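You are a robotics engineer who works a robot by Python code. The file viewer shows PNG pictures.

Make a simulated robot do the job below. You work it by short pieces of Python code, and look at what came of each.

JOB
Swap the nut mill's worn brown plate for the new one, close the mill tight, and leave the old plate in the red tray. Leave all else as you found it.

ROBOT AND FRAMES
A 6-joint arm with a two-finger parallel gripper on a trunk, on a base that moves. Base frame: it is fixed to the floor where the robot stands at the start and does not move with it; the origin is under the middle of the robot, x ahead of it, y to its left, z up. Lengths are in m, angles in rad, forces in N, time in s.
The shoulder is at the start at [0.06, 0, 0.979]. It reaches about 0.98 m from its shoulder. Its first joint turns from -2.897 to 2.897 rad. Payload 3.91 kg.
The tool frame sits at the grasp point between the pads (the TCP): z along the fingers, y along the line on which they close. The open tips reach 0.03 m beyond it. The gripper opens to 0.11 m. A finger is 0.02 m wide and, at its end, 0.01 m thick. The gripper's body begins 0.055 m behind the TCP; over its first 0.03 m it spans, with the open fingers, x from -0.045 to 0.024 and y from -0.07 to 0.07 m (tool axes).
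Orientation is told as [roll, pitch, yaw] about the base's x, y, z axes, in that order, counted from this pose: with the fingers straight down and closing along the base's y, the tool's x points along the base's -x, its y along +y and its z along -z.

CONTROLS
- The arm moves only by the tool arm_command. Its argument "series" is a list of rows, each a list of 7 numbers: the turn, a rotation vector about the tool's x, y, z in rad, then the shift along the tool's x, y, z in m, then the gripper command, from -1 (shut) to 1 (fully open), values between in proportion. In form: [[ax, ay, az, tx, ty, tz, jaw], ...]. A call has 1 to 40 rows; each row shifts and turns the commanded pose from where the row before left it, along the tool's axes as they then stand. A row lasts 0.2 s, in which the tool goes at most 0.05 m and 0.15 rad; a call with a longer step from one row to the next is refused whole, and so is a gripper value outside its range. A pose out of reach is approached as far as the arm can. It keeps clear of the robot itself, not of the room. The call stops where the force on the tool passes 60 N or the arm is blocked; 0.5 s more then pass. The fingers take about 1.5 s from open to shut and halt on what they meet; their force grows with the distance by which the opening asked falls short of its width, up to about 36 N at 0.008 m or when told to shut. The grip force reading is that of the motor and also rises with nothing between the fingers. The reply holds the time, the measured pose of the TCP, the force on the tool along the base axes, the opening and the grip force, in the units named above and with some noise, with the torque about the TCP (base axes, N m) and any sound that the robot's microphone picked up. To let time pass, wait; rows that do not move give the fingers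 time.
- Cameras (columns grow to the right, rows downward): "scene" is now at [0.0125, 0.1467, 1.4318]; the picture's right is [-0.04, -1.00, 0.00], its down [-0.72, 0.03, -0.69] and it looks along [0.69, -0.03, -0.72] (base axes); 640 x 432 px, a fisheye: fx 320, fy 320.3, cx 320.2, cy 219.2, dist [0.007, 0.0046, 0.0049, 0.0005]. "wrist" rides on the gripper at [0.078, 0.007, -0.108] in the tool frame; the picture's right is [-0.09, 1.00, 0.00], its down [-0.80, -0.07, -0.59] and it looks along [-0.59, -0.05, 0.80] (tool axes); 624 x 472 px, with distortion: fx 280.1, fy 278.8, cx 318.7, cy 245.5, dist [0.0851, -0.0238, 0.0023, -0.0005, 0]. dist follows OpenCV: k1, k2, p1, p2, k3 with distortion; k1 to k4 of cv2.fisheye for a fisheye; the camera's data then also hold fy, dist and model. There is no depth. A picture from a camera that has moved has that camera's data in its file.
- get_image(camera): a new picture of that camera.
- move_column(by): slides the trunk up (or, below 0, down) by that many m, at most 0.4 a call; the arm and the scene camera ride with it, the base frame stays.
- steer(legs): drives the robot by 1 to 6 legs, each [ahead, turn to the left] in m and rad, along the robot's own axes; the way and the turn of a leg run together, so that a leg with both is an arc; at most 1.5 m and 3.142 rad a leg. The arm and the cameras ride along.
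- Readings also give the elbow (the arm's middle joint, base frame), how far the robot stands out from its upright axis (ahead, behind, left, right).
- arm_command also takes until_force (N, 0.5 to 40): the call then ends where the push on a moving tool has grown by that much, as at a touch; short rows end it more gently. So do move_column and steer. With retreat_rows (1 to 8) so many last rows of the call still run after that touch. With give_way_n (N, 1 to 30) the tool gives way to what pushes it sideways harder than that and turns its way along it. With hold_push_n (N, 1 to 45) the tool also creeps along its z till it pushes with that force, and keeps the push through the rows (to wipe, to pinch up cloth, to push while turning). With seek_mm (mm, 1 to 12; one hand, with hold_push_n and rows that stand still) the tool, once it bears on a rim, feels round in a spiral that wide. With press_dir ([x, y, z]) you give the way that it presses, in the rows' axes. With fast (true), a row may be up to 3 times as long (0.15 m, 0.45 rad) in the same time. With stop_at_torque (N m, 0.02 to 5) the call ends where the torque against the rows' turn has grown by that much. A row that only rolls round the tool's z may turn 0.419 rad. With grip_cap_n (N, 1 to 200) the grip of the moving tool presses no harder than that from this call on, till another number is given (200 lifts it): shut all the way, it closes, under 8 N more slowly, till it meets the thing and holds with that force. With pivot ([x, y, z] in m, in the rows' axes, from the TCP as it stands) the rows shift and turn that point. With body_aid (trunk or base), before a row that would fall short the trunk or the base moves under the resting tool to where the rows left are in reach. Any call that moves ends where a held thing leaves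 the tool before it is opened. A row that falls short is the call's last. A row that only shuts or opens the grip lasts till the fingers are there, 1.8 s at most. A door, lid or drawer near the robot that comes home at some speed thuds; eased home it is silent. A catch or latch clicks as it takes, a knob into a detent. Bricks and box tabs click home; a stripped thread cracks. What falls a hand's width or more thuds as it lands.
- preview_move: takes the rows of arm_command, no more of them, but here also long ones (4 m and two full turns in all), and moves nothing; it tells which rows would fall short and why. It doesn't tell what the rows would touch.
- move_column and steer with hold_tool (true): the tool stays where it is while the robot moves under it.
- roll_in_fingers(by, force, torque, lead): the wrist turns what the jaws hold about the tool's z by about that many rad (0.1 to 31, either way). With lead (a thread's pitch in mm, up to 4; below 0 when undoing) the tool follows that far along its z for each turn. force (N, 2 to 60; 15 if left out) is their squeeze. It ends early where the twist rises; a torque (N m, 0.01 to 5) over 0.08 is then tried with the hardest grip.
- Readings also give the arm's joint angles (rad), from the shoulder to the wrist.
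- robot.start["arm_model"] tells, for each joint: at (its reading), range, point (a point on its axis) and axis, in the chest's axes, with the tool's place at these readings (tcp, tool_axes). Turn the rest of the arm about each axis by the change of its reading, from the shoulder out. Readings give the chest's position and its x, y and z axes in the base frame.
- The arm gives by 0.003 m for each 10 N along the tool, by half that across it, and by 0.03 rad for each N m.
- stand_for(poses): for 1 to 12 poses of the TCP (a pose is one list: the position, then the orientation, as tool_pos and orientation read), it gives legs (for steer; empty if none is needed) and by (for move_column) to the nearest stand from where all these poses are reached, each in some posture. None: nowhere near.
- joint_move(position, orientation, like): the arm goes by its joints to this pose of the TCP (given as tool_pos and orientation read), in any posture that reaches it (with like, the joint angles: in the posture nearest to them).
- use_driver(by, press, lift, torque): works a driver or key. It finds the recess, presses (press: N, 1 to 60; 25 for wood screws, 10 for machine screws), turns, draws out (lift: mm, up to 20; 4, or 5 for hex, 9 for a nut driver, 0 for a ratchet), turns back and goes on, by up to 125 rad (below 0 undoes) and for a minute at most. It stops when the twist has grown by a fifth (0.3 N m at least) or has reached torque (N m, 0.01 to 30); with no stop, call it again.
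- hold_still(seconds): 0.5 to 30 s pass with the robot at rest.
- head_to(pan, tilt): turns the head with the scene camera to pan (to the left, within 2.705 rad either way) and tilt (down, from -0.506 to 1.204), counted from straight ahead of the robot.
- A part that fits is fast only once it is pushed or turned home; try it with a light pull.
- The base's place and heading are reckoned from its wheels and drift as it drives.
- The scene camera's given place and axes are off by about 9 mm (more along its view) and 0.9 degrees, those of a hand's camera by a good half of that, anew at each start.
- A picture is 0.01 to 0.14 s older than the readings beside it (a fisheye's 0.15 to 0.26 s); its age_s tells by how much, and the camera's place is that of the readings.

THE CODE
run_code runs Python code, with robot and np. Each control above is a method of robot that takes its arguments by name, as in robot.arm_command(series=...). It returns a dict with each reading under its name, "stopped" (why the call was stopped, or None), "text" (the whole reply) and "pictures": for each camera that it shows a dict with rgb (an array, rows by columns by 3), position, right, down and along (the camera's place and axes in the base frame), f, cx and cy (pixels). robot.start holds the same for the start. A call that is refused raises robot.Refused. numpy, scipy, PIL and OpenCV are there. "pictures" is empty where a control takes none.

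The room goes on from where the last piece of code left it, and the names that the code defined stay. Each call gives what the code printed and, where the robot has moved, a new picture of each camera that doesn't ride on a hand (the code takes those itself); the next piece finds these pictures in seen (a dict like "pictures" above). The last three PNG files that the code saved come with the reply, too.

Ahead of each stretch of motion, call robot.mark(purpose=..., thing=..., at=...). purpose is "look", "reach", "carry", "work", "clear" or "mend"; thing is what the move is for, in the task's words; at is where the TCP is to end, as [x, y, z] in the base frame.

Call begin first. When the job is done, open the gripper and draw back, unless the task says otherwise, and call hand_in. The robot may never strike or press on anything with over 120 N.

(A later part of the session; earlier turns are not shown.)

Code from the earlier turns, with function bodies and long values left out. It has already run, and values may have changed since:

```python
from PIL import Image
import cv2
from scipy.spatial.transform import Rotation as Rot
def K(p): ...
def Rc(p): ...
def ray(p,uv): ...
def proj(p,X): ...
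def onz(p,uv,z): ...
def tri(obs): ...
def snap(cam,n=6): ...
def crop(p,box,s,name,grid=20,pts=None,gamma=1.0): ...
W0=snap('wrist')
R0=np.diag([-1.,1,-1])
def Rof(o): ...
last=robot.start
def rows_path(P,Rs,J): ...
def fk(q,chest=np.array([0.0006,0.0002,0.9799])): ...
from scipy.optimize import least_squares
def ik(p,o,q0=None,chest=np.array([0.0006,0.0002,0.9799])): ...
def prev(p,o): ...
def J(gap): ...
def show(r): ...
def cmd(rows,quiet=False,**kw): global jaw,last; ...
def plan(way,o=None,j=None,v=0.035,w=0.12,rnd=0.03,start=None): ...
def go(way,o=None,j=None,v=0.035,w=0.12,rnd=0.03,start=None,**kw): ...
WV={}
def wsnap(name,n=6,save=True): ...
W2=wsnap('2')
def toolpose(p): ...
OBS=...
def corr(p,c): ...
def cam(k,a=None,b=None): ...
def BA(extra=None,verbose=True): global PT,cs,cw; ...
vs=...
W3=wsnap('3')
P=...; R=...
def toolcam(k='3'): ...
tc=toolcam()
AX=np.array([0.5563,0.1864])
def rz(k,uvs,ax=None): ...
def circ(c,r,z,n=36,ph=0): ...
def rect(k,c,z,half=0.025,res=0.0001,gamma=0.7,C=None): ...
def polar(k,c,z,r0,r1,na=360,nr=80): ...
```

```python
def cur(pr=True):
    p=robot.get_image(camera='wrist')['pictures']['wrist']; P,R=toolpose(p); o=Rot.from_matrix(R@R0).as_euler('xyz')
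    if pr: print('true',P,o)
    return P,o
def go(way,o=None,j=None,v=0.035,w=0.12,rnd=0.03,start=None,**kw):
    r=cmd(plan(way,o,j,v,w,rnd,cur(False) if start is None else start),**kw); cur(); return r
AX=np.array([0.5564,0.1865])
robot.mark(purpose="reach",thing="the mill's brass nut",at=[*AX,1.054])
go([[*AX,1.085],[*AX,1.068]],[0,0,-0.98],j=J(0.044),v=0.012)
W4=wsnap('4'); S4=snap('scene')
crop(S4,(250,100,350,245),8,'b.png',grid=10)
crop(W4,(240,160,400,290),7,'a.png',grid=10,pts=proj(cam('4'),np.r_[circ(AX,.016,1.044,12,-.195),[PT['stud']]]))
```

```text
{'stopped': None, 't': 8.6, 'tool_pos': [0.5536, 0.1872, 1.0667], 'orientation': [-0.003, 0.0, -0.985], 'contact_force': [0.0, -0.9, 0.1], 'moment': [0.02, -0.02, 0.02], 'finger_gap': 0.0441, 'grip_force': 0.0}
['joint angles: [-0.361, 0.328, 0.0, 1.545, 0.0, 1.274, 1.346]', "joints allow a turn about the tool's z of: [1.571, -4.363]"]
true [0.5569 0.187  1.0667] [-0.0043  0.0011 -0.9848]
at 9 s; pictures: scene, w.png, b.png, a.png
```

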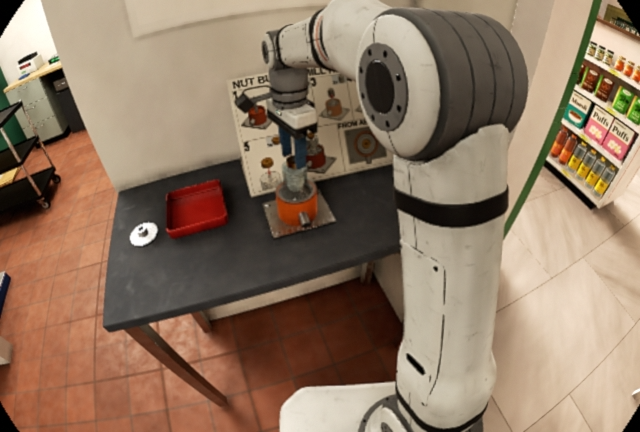

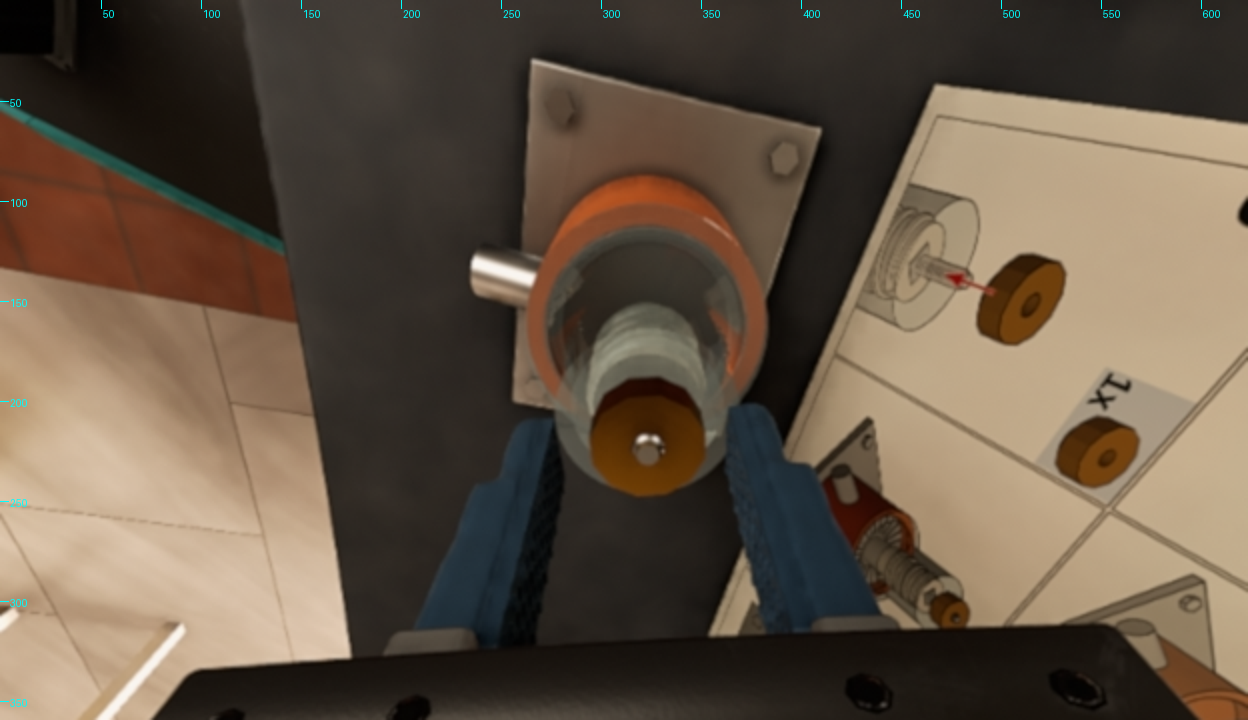

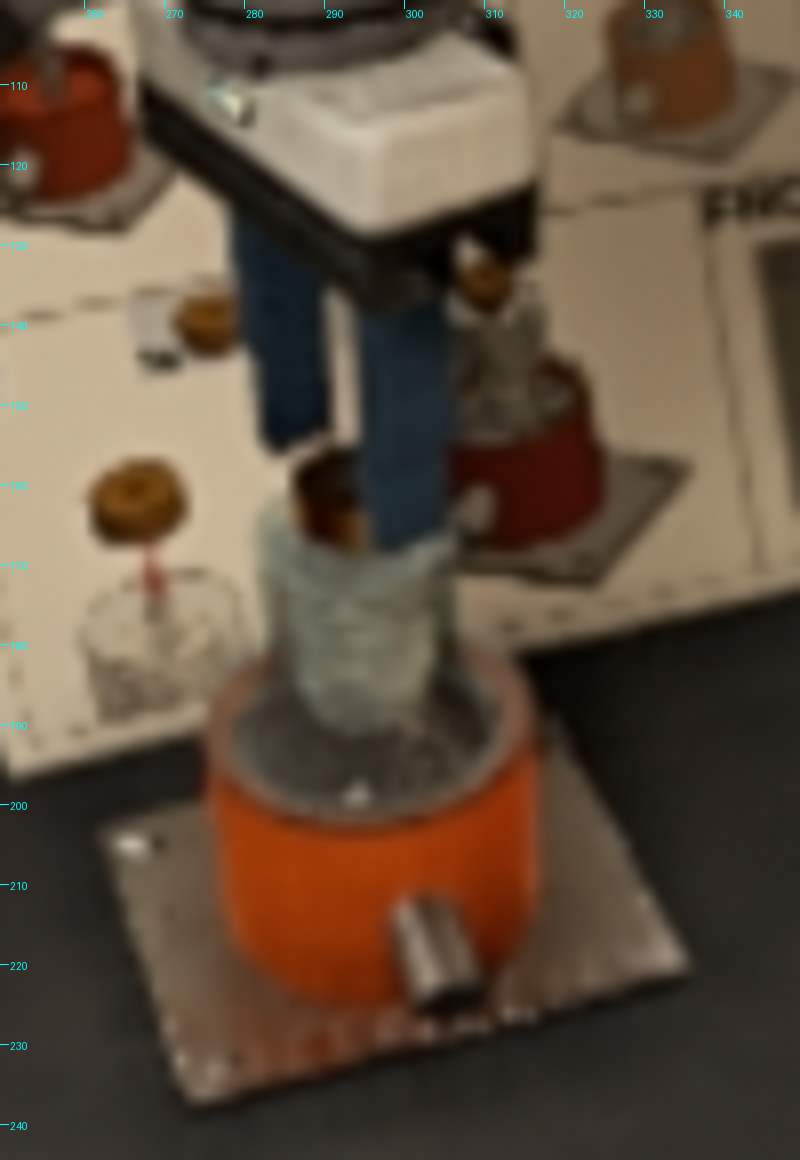

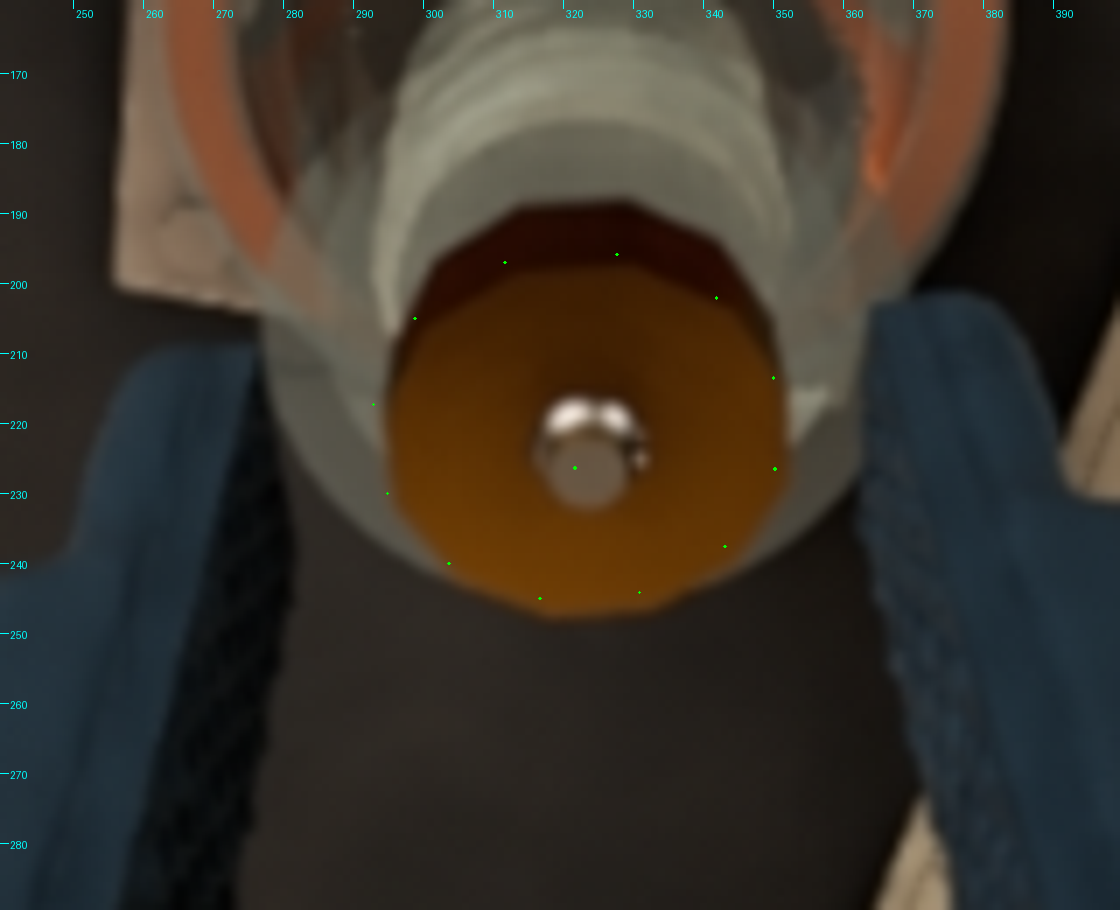

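```python
print(fk(last['joint angles'],np.array(last['chest position']))[0],last['chest position'],last['robot x, y, heading'])
v4=[(313.5,198.5),(329.5,197.5),(343.5,203.8),(351.7,215.5),(352.3,228.7),(345,240),(333,246.5),(318,247.5),(305,242),(296,232),(294.5,219),(300.5,206.5)]
for z in (0.02,0.022,0.024):
    V=onz(tc,v4,z); c=V.mean(0); print(c,np.linalg.norm(V-c,axis=1).mean())
P,o=cur(); R=Rof(o)
tgt=P+R@[0,0.0008,0]; tgt[2]=1.0535
go(tgt,[0,0,-0.98],v=0.004,until_force=3)
W5=wsnap('5',save=False)
crop(W5,(240,160,400,290),7,'a.png',grid=10,pts=proj(cam('5'),np.r_[circ(AX,.016,1.044,12,-.195),[PT['stud']]]))
```

```text
[0.5546 0.1866 1.0675] [0.0007, 0.0002, 0.9799] [-0.0023, 0.0018, 0.003]
[0.0002 0.0003 0.02  ] 0.01599102627744302
[-0.0011  0.0002  0.022 ] 0.016239125092610933
[-0.0023  0.0002  0.024 ] 0.016487223907778844
true [0.5569 0.187  1.0667] [-0.0043  0.0011 -0.9848]
{'stopped': None, 't': 10.1, 'tool_pos': [0.5573, 0.1882, 1.0534], 'orientation': [0.0, -0.002, -0.976], 'contact_force': [-0.2, 0.2, 0.4], 'moment': [-0.02, -0.02, 0.02], 'finger_gap': 0.0441, 'grip_force': 0.0}
['joint angles: [-0.363, 0.335, 0.0, 1.571, -0.003, 1.232, 1.34]', "joints allow a turn about the tool's z of: [1.571, -4.363]"]
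true [0.5561 0.1881 1.0535] [ 0.0028 -0.0036 -0.9761]
at 10 s; pictures: scene, a.png
```

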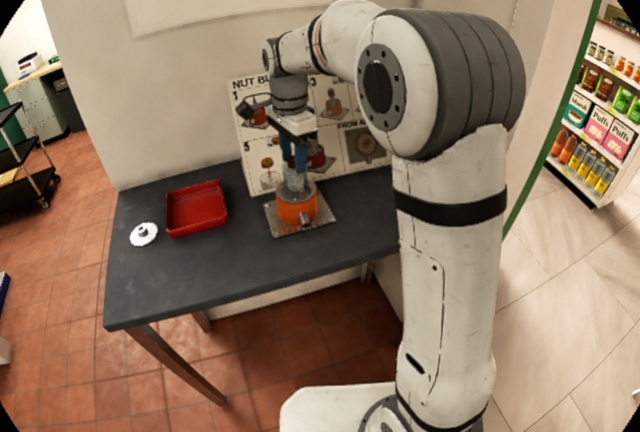

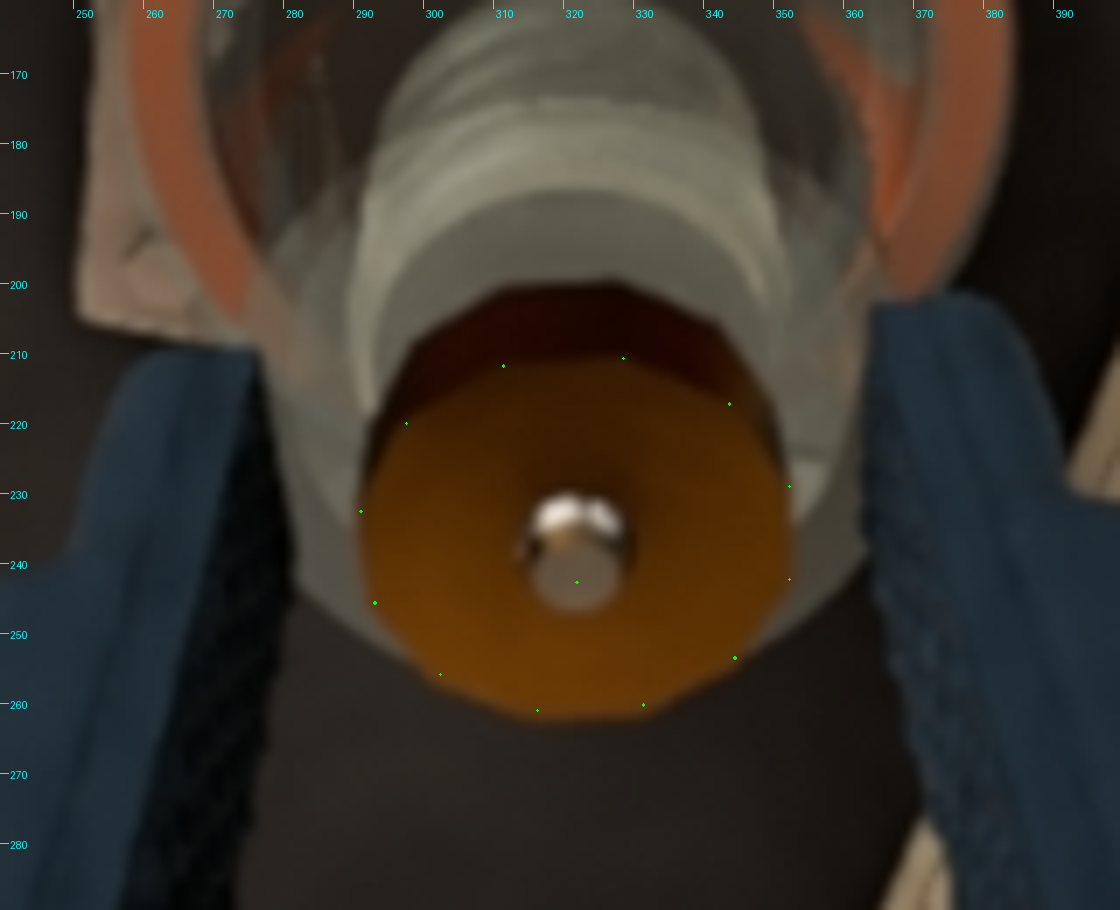

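```python
robot.mark(purpose="work",thing="the mill's brass nut (undo)",at=[*AX,1.056])
r=robot.roll_in_fingers(by=-6.283,force=20,torque=0.8,lead=-1.5); last=r; print(r['text']); cur()
W6=wsnap('6',save=False)
crop(W6,(240,160,400,290),7,'a.png',grid=10,pts=proj(cam('6'),np.r_[circ(AX,.016,1.044,12,-.195),[PT['stud']]]))
```

```text
t: 22.9
tool_pos: [0.556, 0.1859, 1.0571]
orientation: [-0.003, -0.004, 2.167]
contact_force: [1.6, -0.7, -0.5]
mean force: [-0.43, -0.45, -2.36]
moment: [-0.02, 0.0, -0.01]
finger_gap: 0.0473
grip_force: 0.1
joint angles: [-0.36, 0.335, 0.0, 1.56, 0.003, 1.246, -1.81]
elbow: [0.2212, 0.0589, 1.3447]
trunk travel left (down, up): [-0.404, 0.206]
robot x, y, heading: [-0.0023, 0.0018, 0.003]
stands out: [0.616, 0.26, 0.263, 0.263]
chest position: [0.0008, 0.0002, 0.98]
chest axes: [[1.0, 0.0, -0.0002], [0.0, 1.0, -0.0001], [0.0002, 0.0001, 1.0]]
head pan, tilt: [-0.037, 0.808]
fingers rolled: -6.283
strokes: 3
true [0.5552 0.1851 1.0579] [-0.0016 -0.0034  2.1653]
at 23 s; pictures: scene, a.png
```

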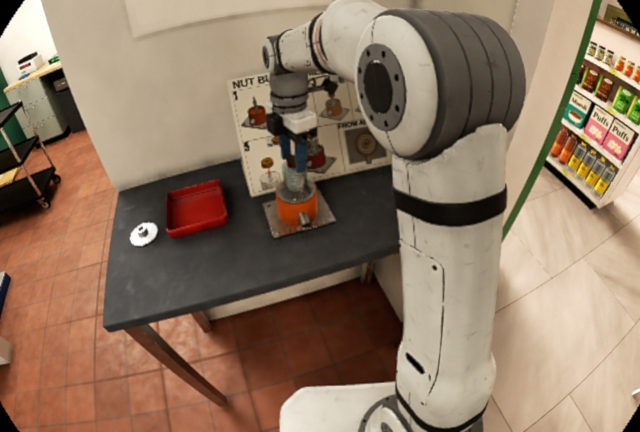

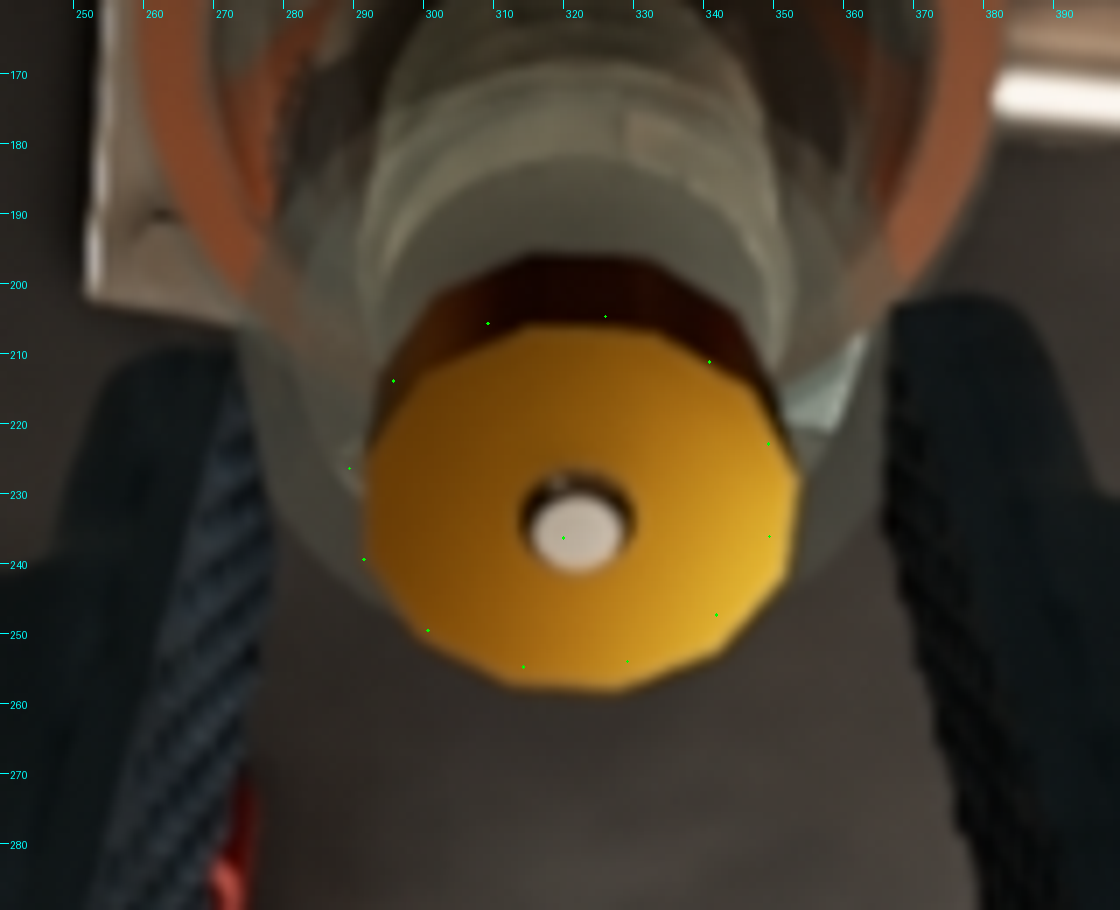

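```python
crop(W6,(0,0,624,360),2,'w.png',grid=50)
crop(W6,(230,0,430,130),5,'a.png',grid=10,pts=proj(cam('6'),list(PT.values())))
v5=[(311.5,212),(328.5,210.8),(343.8,217.5),(352.3,229.5),(352.7,242.8),(345,254.5),(332,261.5),(316,262.3),(302,256.5),(292.5,246),(290.6,232.8),(297.5,220.3)]
v6=[(315,205.7),(332.5,206.5),(346.8,215),(353.7,228),(351.8,241.8),(342.3,253),(328,258.5),(312.5,257.5),(299.3,250),(291.7,238),(292,224),(300.5,212.3)]
for v,st in ((v4,(323.3,226.6)),(v5,(321.8,241.6)),(v6,(322,235.8))):
    s=least_squares(lambda x:np.linalg.norm(onz(tc,v,x[2])[:,:2]-x[:2],axis=1)-.016,[0,0,.01]); 
    s2=least_squares(lambda z:proj(tc,np.r_[s.x[:2],z])-st,[.01]); print(s.x,s.x[2]-s2.x)
```

```text
[0.     0.0003 0.0201] [0.0025]
[-0.0006 -0.0007  0.0075] [0.0029]
[ 0.002  -0.0003  0.0078] [0.0018]
at 23 s; pictures: w.png, a.png
```

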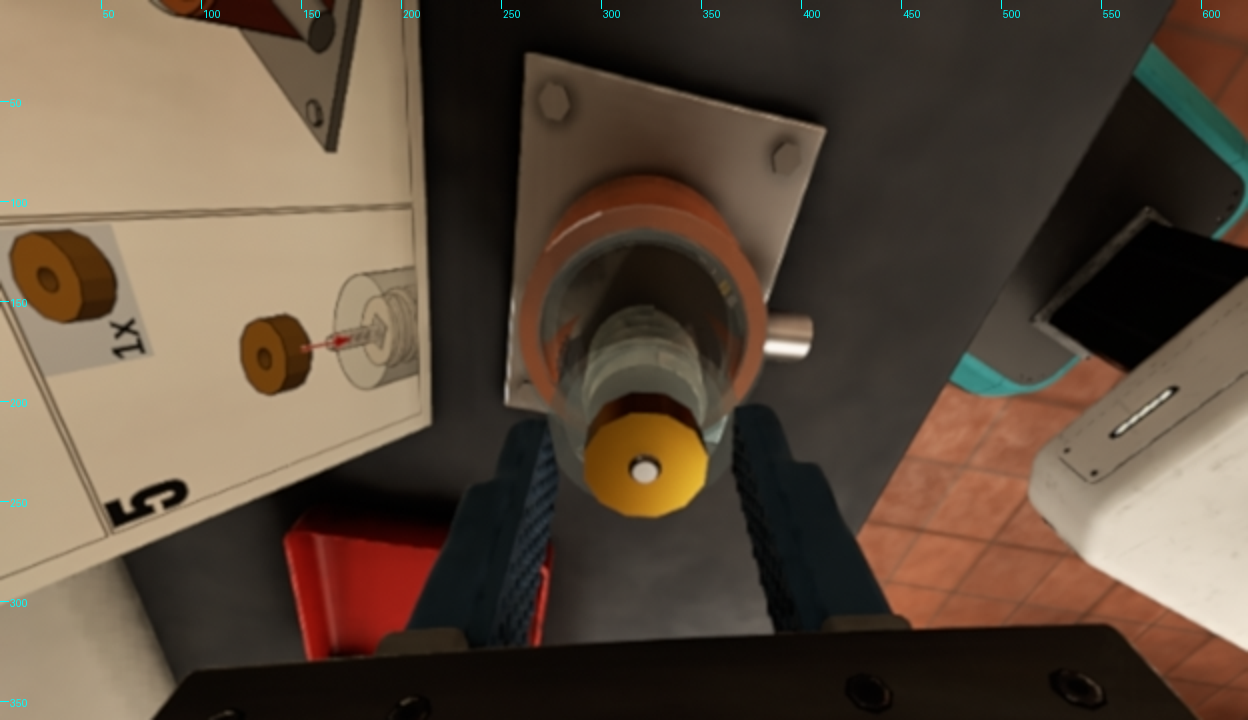

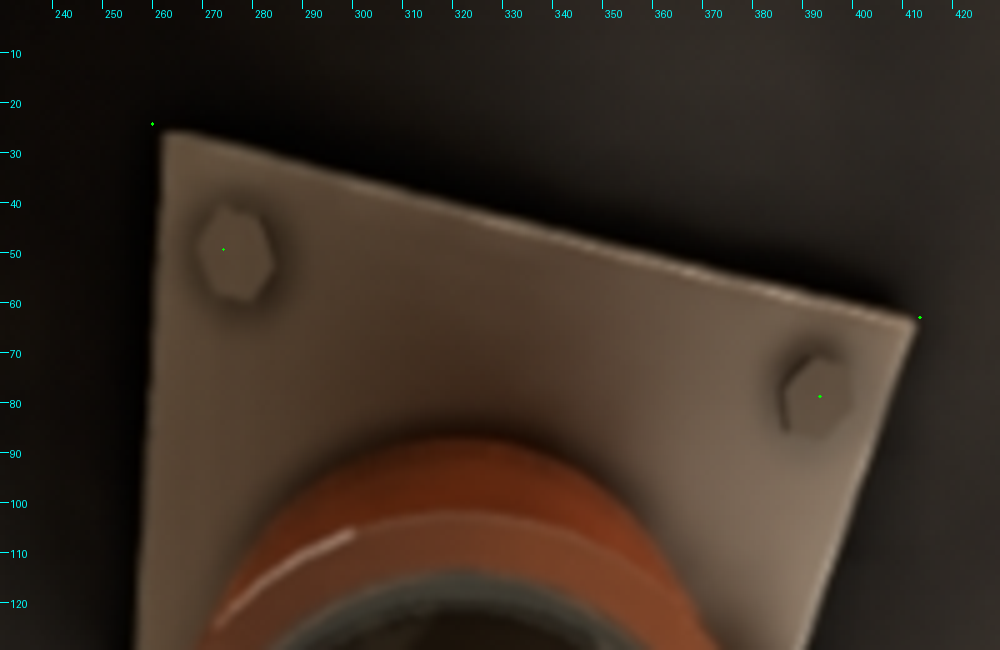

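```python
r=robot.roll_in_fingers(by=-18.85,force=15,lead=-1.25); last=r; print(r['text']); cur()
W7=wsnap('7',save=False)
crop(W7,(240,160,400,290),7,'a.png',grid=10,pts=proj(cam('7'),np.r_[circ(AX,.016,1.044,12,-.195),[PT['stud']]]))
```

```text
t: 70.5
tool_pos: [0.5562, 0.1869, 1.0625]
orientation: [0.008, -0.005, 2.182]
contact_force: [0.1, -0.7, 0.1]
mean force: [0.65, -0.29, -1.19]
moment: [0.01, -0.03, 0.01]
finger_gap: 0.045
grip_force: 0.0
joint angles: [-0.36, 0.337, 0.0, 1.543, 0.003, 1.271, -1.822]
elbow: [0.2212, 0.0589, 1.3447]
trunk travel left (down, up): [-0.404, 0.206]
robot x, y, heading: [-0.0023, 0.0018, 0.003]
stands out: [0.618, 0.26, 0.263, 0.263]
chest position: [0.0008, 0.0003, 0.98]
chest axes: [[1.0, 0.0, -0.0003], [0.0, 1.0, -0.0001], [0.0003, 0.0001, 1.0]]
head pan, tilt: [-0.037, 0.808]
fingers rolled: -18.85
strokes: 7
true [0.5552 0.1843 1.0624] [ 0.0086 -0.004   2.1793]
at 71 s; pictures: scene, a.png
```

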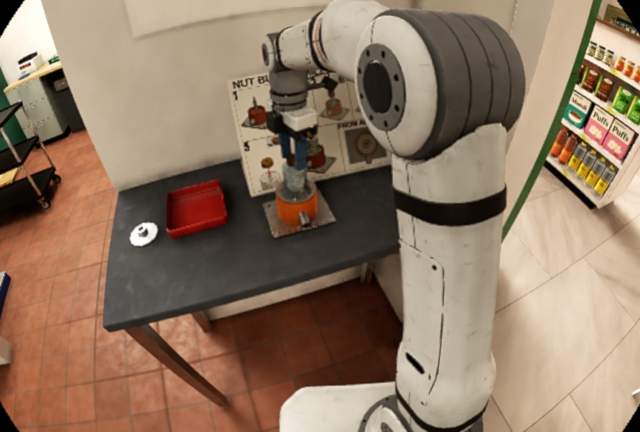

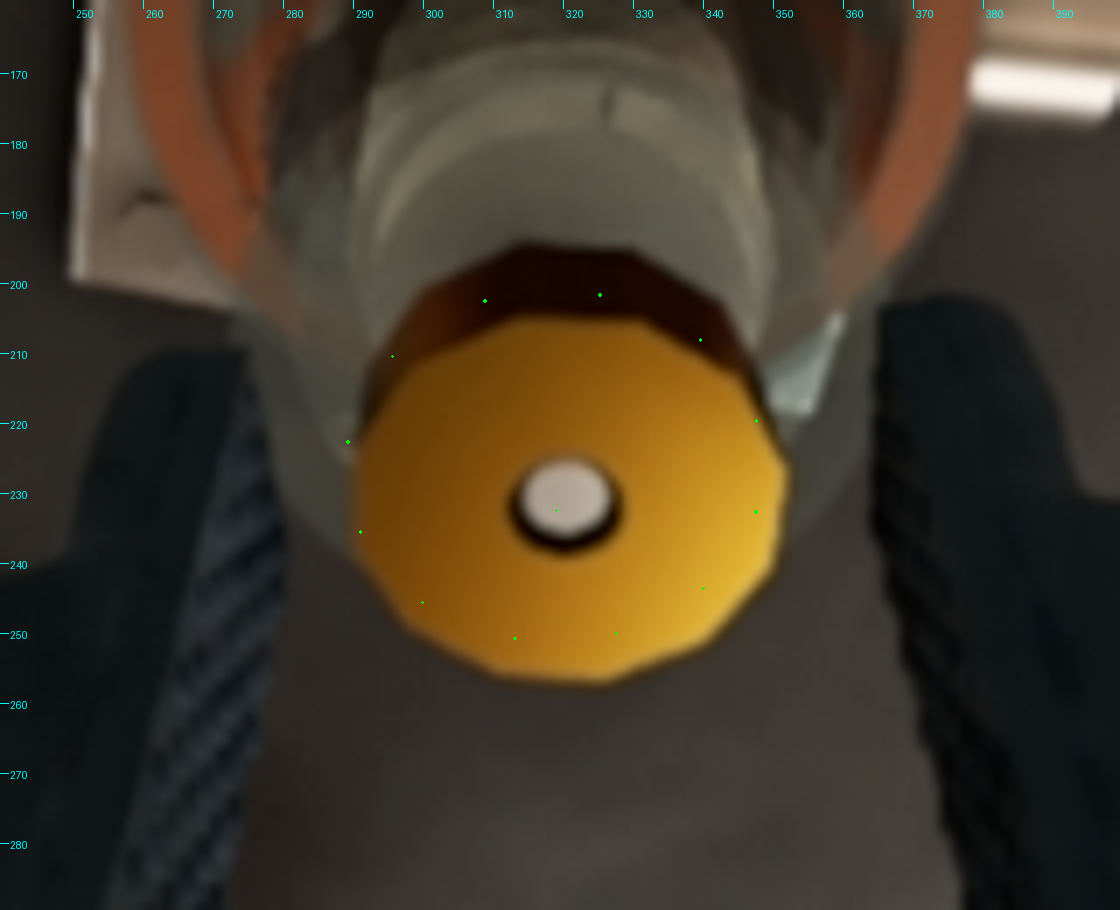

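```python
robot.mark(purpose="work",thing="the mill's brass nut (undo)",at=[*AX,1.069])
r=robot.roll_in_fingers(by=-31,force=15,lead=-0.9); last=r; print(r['text']); cur()
W8=wsnap('8',save=False)
crop(W8,(240,160,400,290),7,'a.png',grid=10,pts=proj(cam('8'),np.r_[circ(AX,.016,1.044,12,-.195),[PT['stud']]]))
```

```text
t: 82.3
tool_pos: [0.5567, 0.1856, 1.0695]
orientation: [0.003, -0.014, 2.883]
contact_force: [-0.5, -0.4, -1.2]
moment: [0.04, -0.01, 0.0]
finger_gap: 0.0292
grip_force: 13.7
joint angles: [-0.358, 0.339, 0.0, 1.525, 0.005, 1.292, -2.525]
elbow: [0.2176, 0.06, 1.3463]
trunk travel left (down, up): [-0.404, 0.206]
robot x, y, heading: [-0.0023, 0.0018, 0.003]
stands out: [0.659, 0.26, 0.263, 0.263]
chest position: [0.0007, 0.0003, 0.9799]
chest axes: [[1.0, 0.0, -0.0002], [0.0, 1.0, -0.0001], [0.0002, 0.0001, 1.0]]
head pan, tilt: [-0.037, 0.808]
fingers rolled: -3.84
strokes: 2
stopped: it has come off its thread and is still held
true [0.5571 0.1829 1.0687] [ 0.0055 -0.0136  2.8829]
at 82 s; pictures: scene, a.png
```

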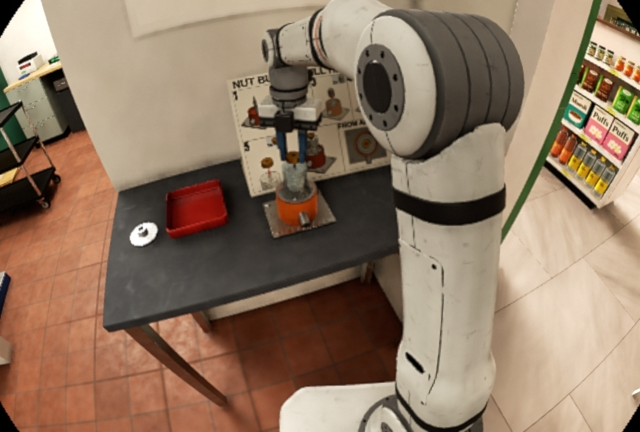

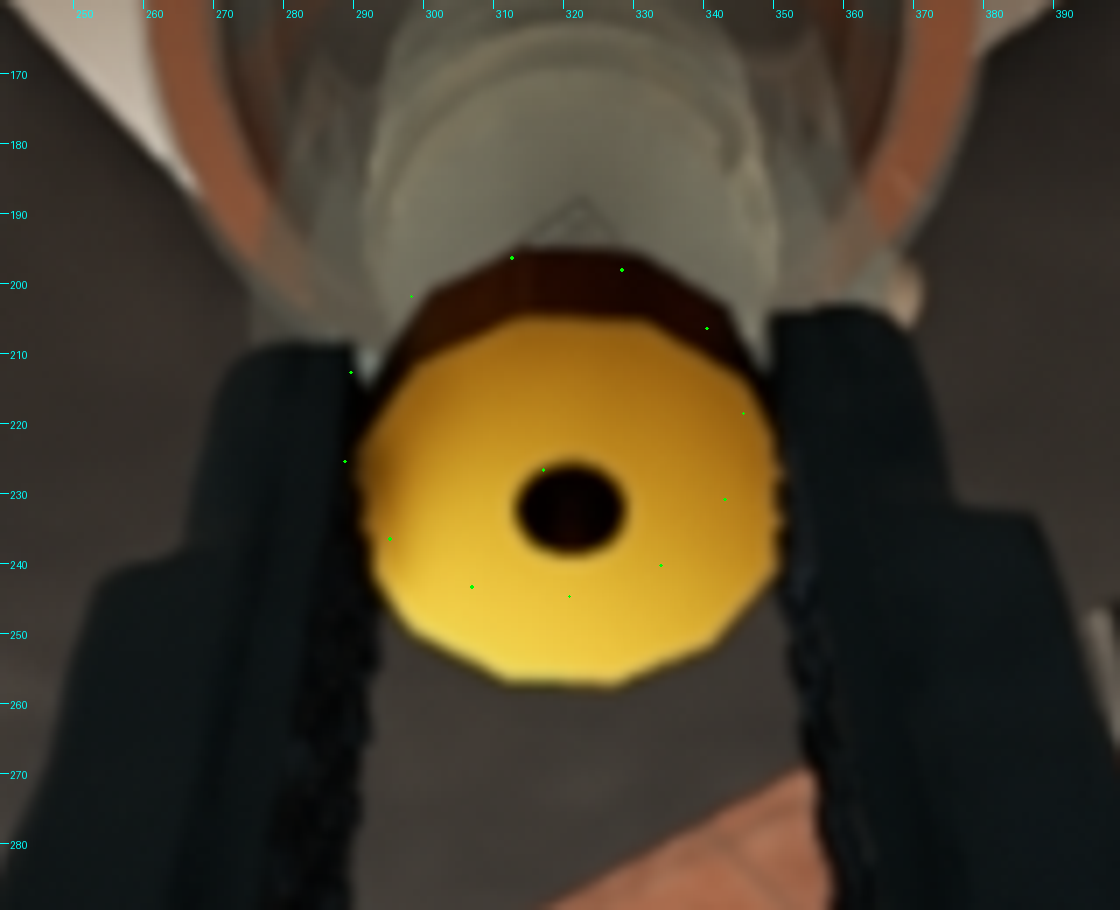

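```python
nn=np.array([0.947,0.321]);tt=np.array([-0.321,0.947])
NUTP=AX-0.10*nn-0.13*tt; AUGP=AX-0.02*nn-0.14*tt; COVP=AX-0.05*nn-0.25*tt; print(NUTP,AUGP,COVP)
jaw=-1.0
robot.mark(purpose="carry",thing="the mill's brass nut",at=[*NUTP,0.912])
P,o=cur()
rows=plan([[P[0],P[1],1.092]],o,v=0.012,start=(P,o))+plan([[*NUTP,1.085],[*NUTP,0.928]],[0,0,1.6],rnd=0.08,start=([P[0],P[1],1.092],o))
cmd(rows,grip_cap_n=15); cur()
W9=wsnap('9')
```

```text
[0.5034 0.0313] [0.5824 0.0475] [ 0.5893 -0.0663]
true [0.5571 0.1829 1.0687] [ 0.0055 -0.0136  2.8829]
{'stopped': 'stopped in row 12: the held thing left the tool; the commanded pose is now the measured one', 't': 85.0, 'tool_pos': [0.5048, 0.04, 1.0435], 'orientation': [0.004, -0.001, 2.122], 'contact_force': [0.0, 0.1, 0.5], 'moment': [0.02, 0.02, 0.02], 'finger_gap': 0.0121, 'grip_force': 0.0}
['joint angles: [-0.091, 0.145, 0.0, 1.859, 0.0, 1.141, -2.03]', "joints allow a turn about the tool's z of: [4.887, -0.873]", 'heard: thud', 'stopped in row 12: the held thing left the tool; the commanded pose is now the measured one']
true [0.5027 0.0397 1.0438] [ 0.0033 -0.002   2.1209]
at 85 s; pictures: scene, w.png
```

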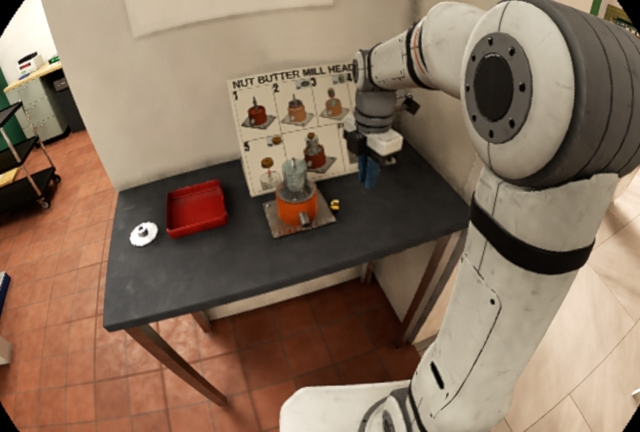

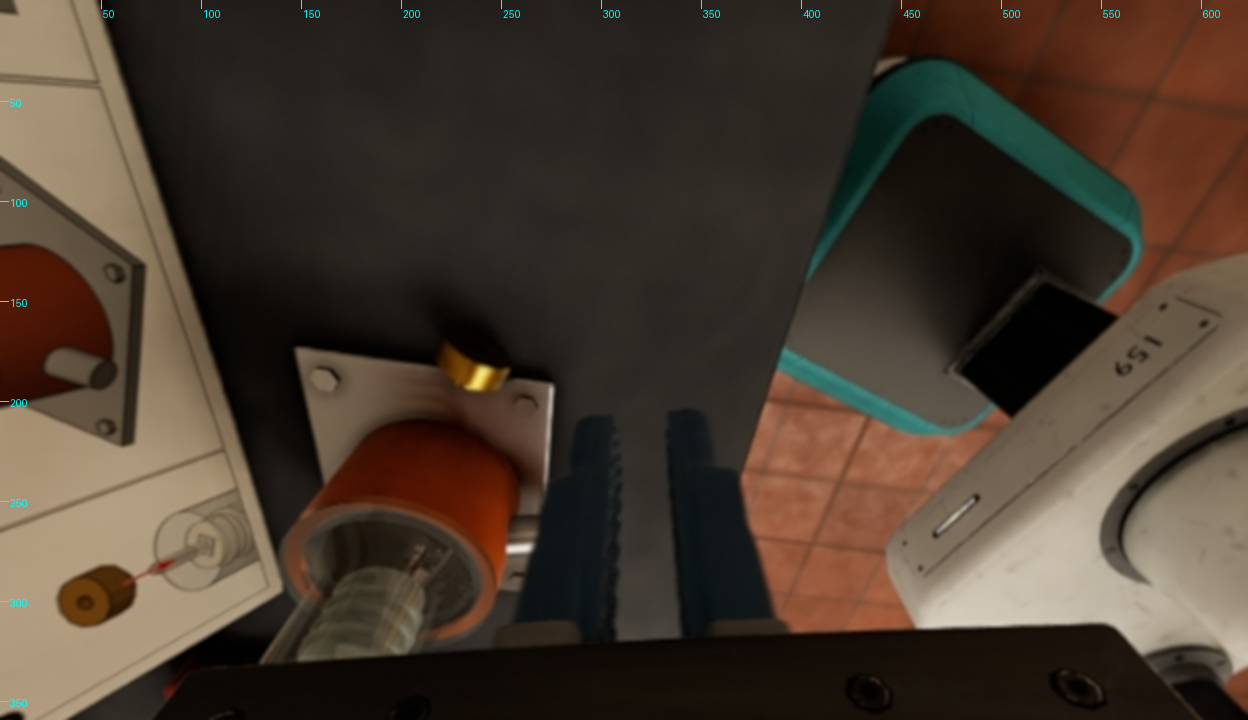

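```python
import time; time.sleep(2)
W10=wsnap('10',save=False); S10=snap('scene')
crop(W10,(190,140,290,220),11,'a.png',grid=10,gamma=0.5,pts=proj(cam('10'),list(PT.values())))
crop(S10,(300,180,360,230),16,'b.png',grid=10,gamma=0.5)
crop(W9,(190,140,290,220),6,'c.png',grid=10,gamma=0.5)
```

```text
at 86 s; pictures: a.png, b.png, c.png
```

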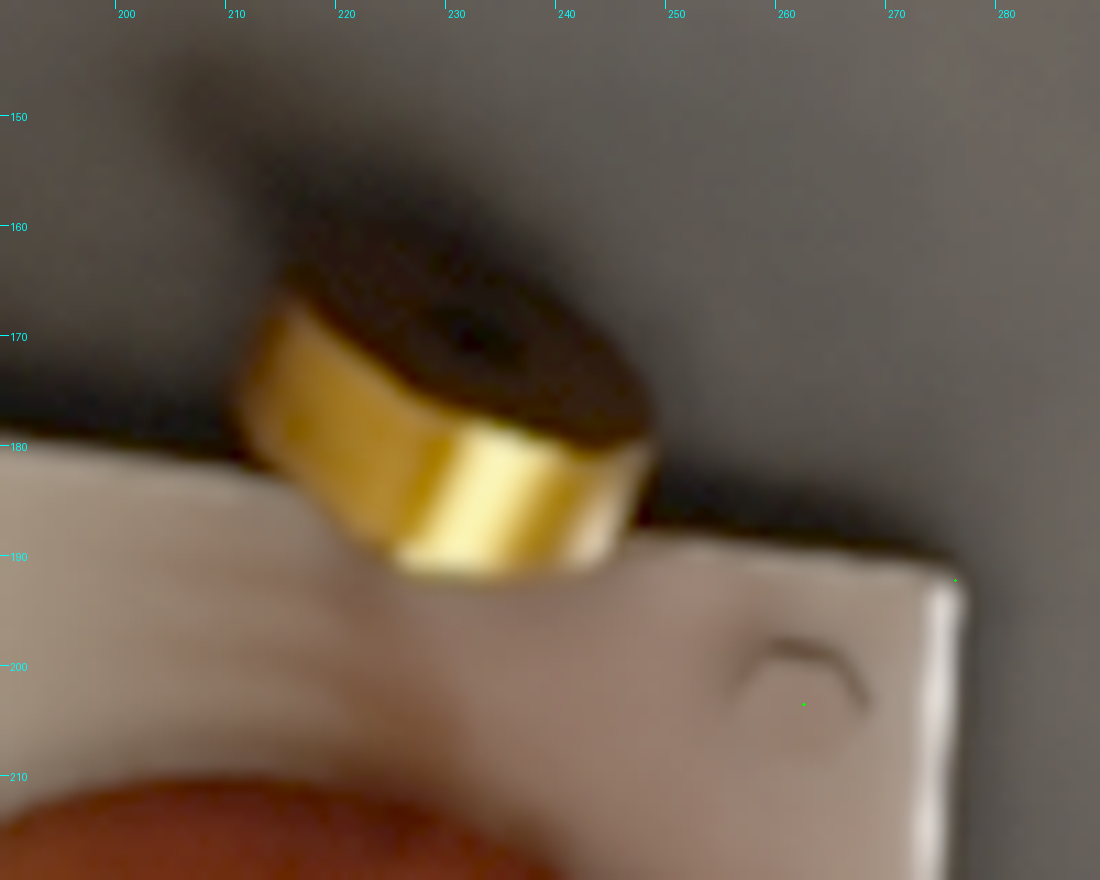

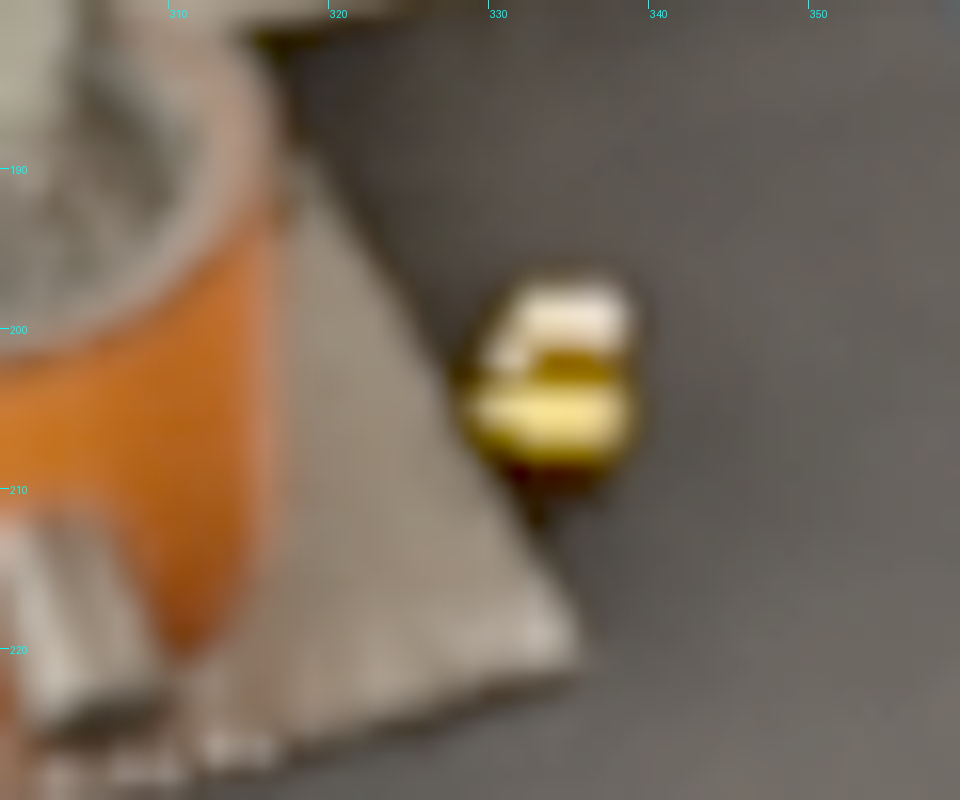

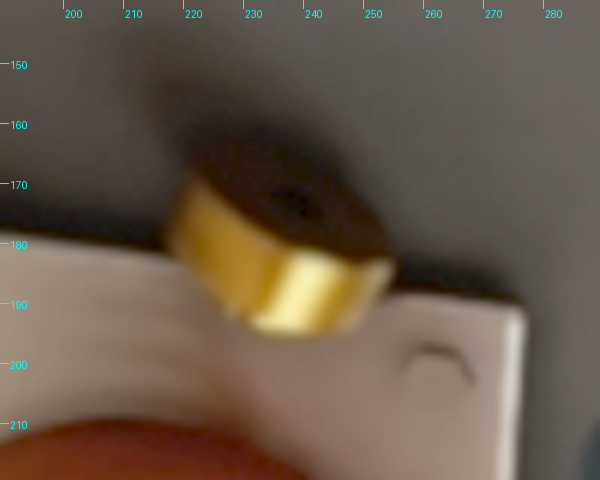

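```python
W10b=wsnap('10b',save=False); print(np.abs(W10b['rgb'][150:200,200:260].astype(int)-W10['rgb'][150:200,200:260]).mean())
AUGP=AX-0.08*nn-0.17*tt; COVP=AX-0.04*nn-0.28*tt
robot.mark(purpose="reach",thing="the mill's clear cover",at=[*AX,1.018])
go([[0.515,0.07,1.095],[*AX,1.095],[*AX,1.068]],[0,0,0.33],j=J(0.072),rnd=0.04,grip_cap_n=200)
W11=wsnap('11')
crop(W11,(240,90,400,260),6,'a.png',grid=10,pts=proj(cam('11'),np.r_[circ(AX,.026,1.032),[PT['stud']]]),gamma=.7)
```

```text
0.37922222222222224
{'stopped': None, 't': 90.1, 'tool_pos': [0.5578, 0.1886, 1.0677], 'orientation': [-0.003, -0.001, 0.333], 'contact_force': [0.3, 0.3, 0.4], 'moment': [-0.02, 0.02, -0.03], 'finger_gap': 0.0718, 'grip_force': 0.0}
['joint angles: [-0.363, 0.332, 0.0, 1.538, -0.003, 1.271, 0.031]', "joints allow a turn about the tool's z of: [2.967, -2.967]"]
true [0.5563 0.1895 1.0682] [-0.0037 -0.001   0.3328]
at 90 s; pictures: scene, w.png, a.png
```

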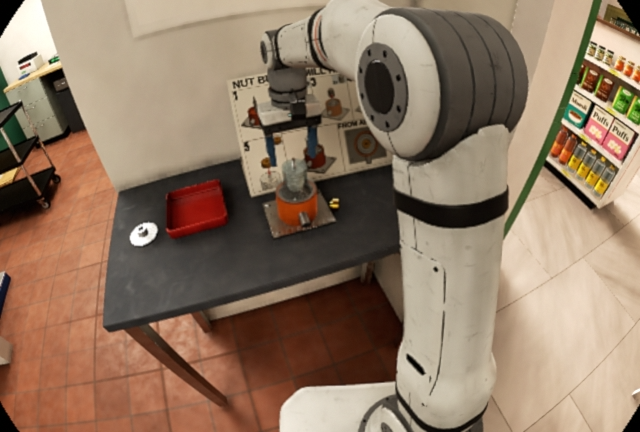

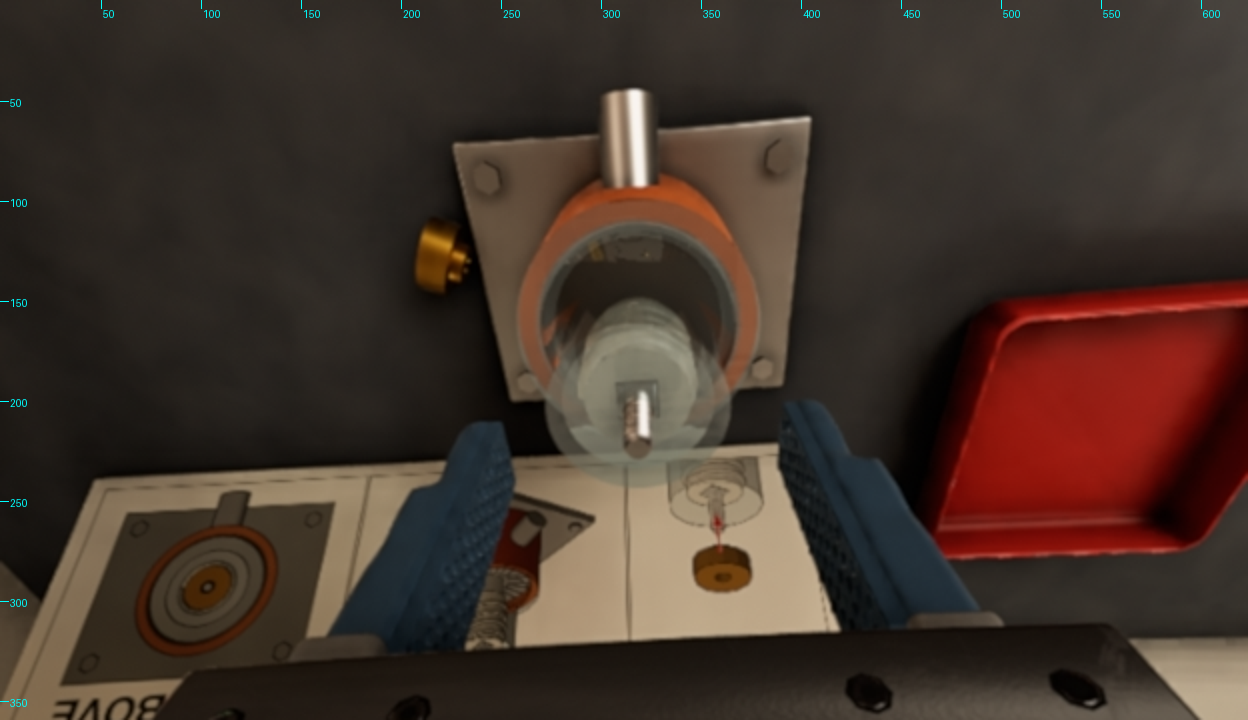

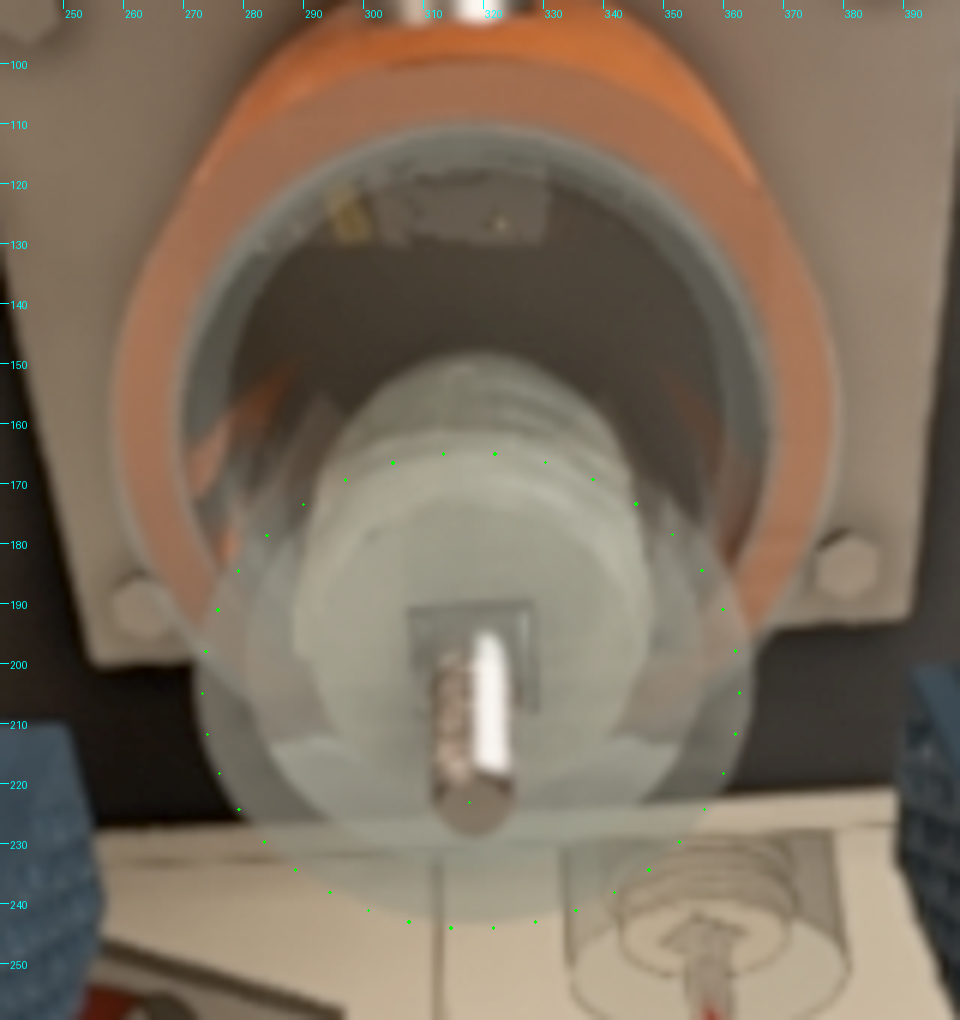

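```python
crop(W11,(190,95,255,160),15,'a.png',grid=10,gamma=.55)
crop(W11,(215,45,420,110),6,'b.png',grid=10,gamma=.7,pts=proj(cam('11'),list(PT.values())))
S11=snap('scene',10);crop(S11,(315,185,355,225),22,'c.png',grid=10,gamma=0.6)
```

```text
at 90 s; pictures: a.png, b.png, c.png
```

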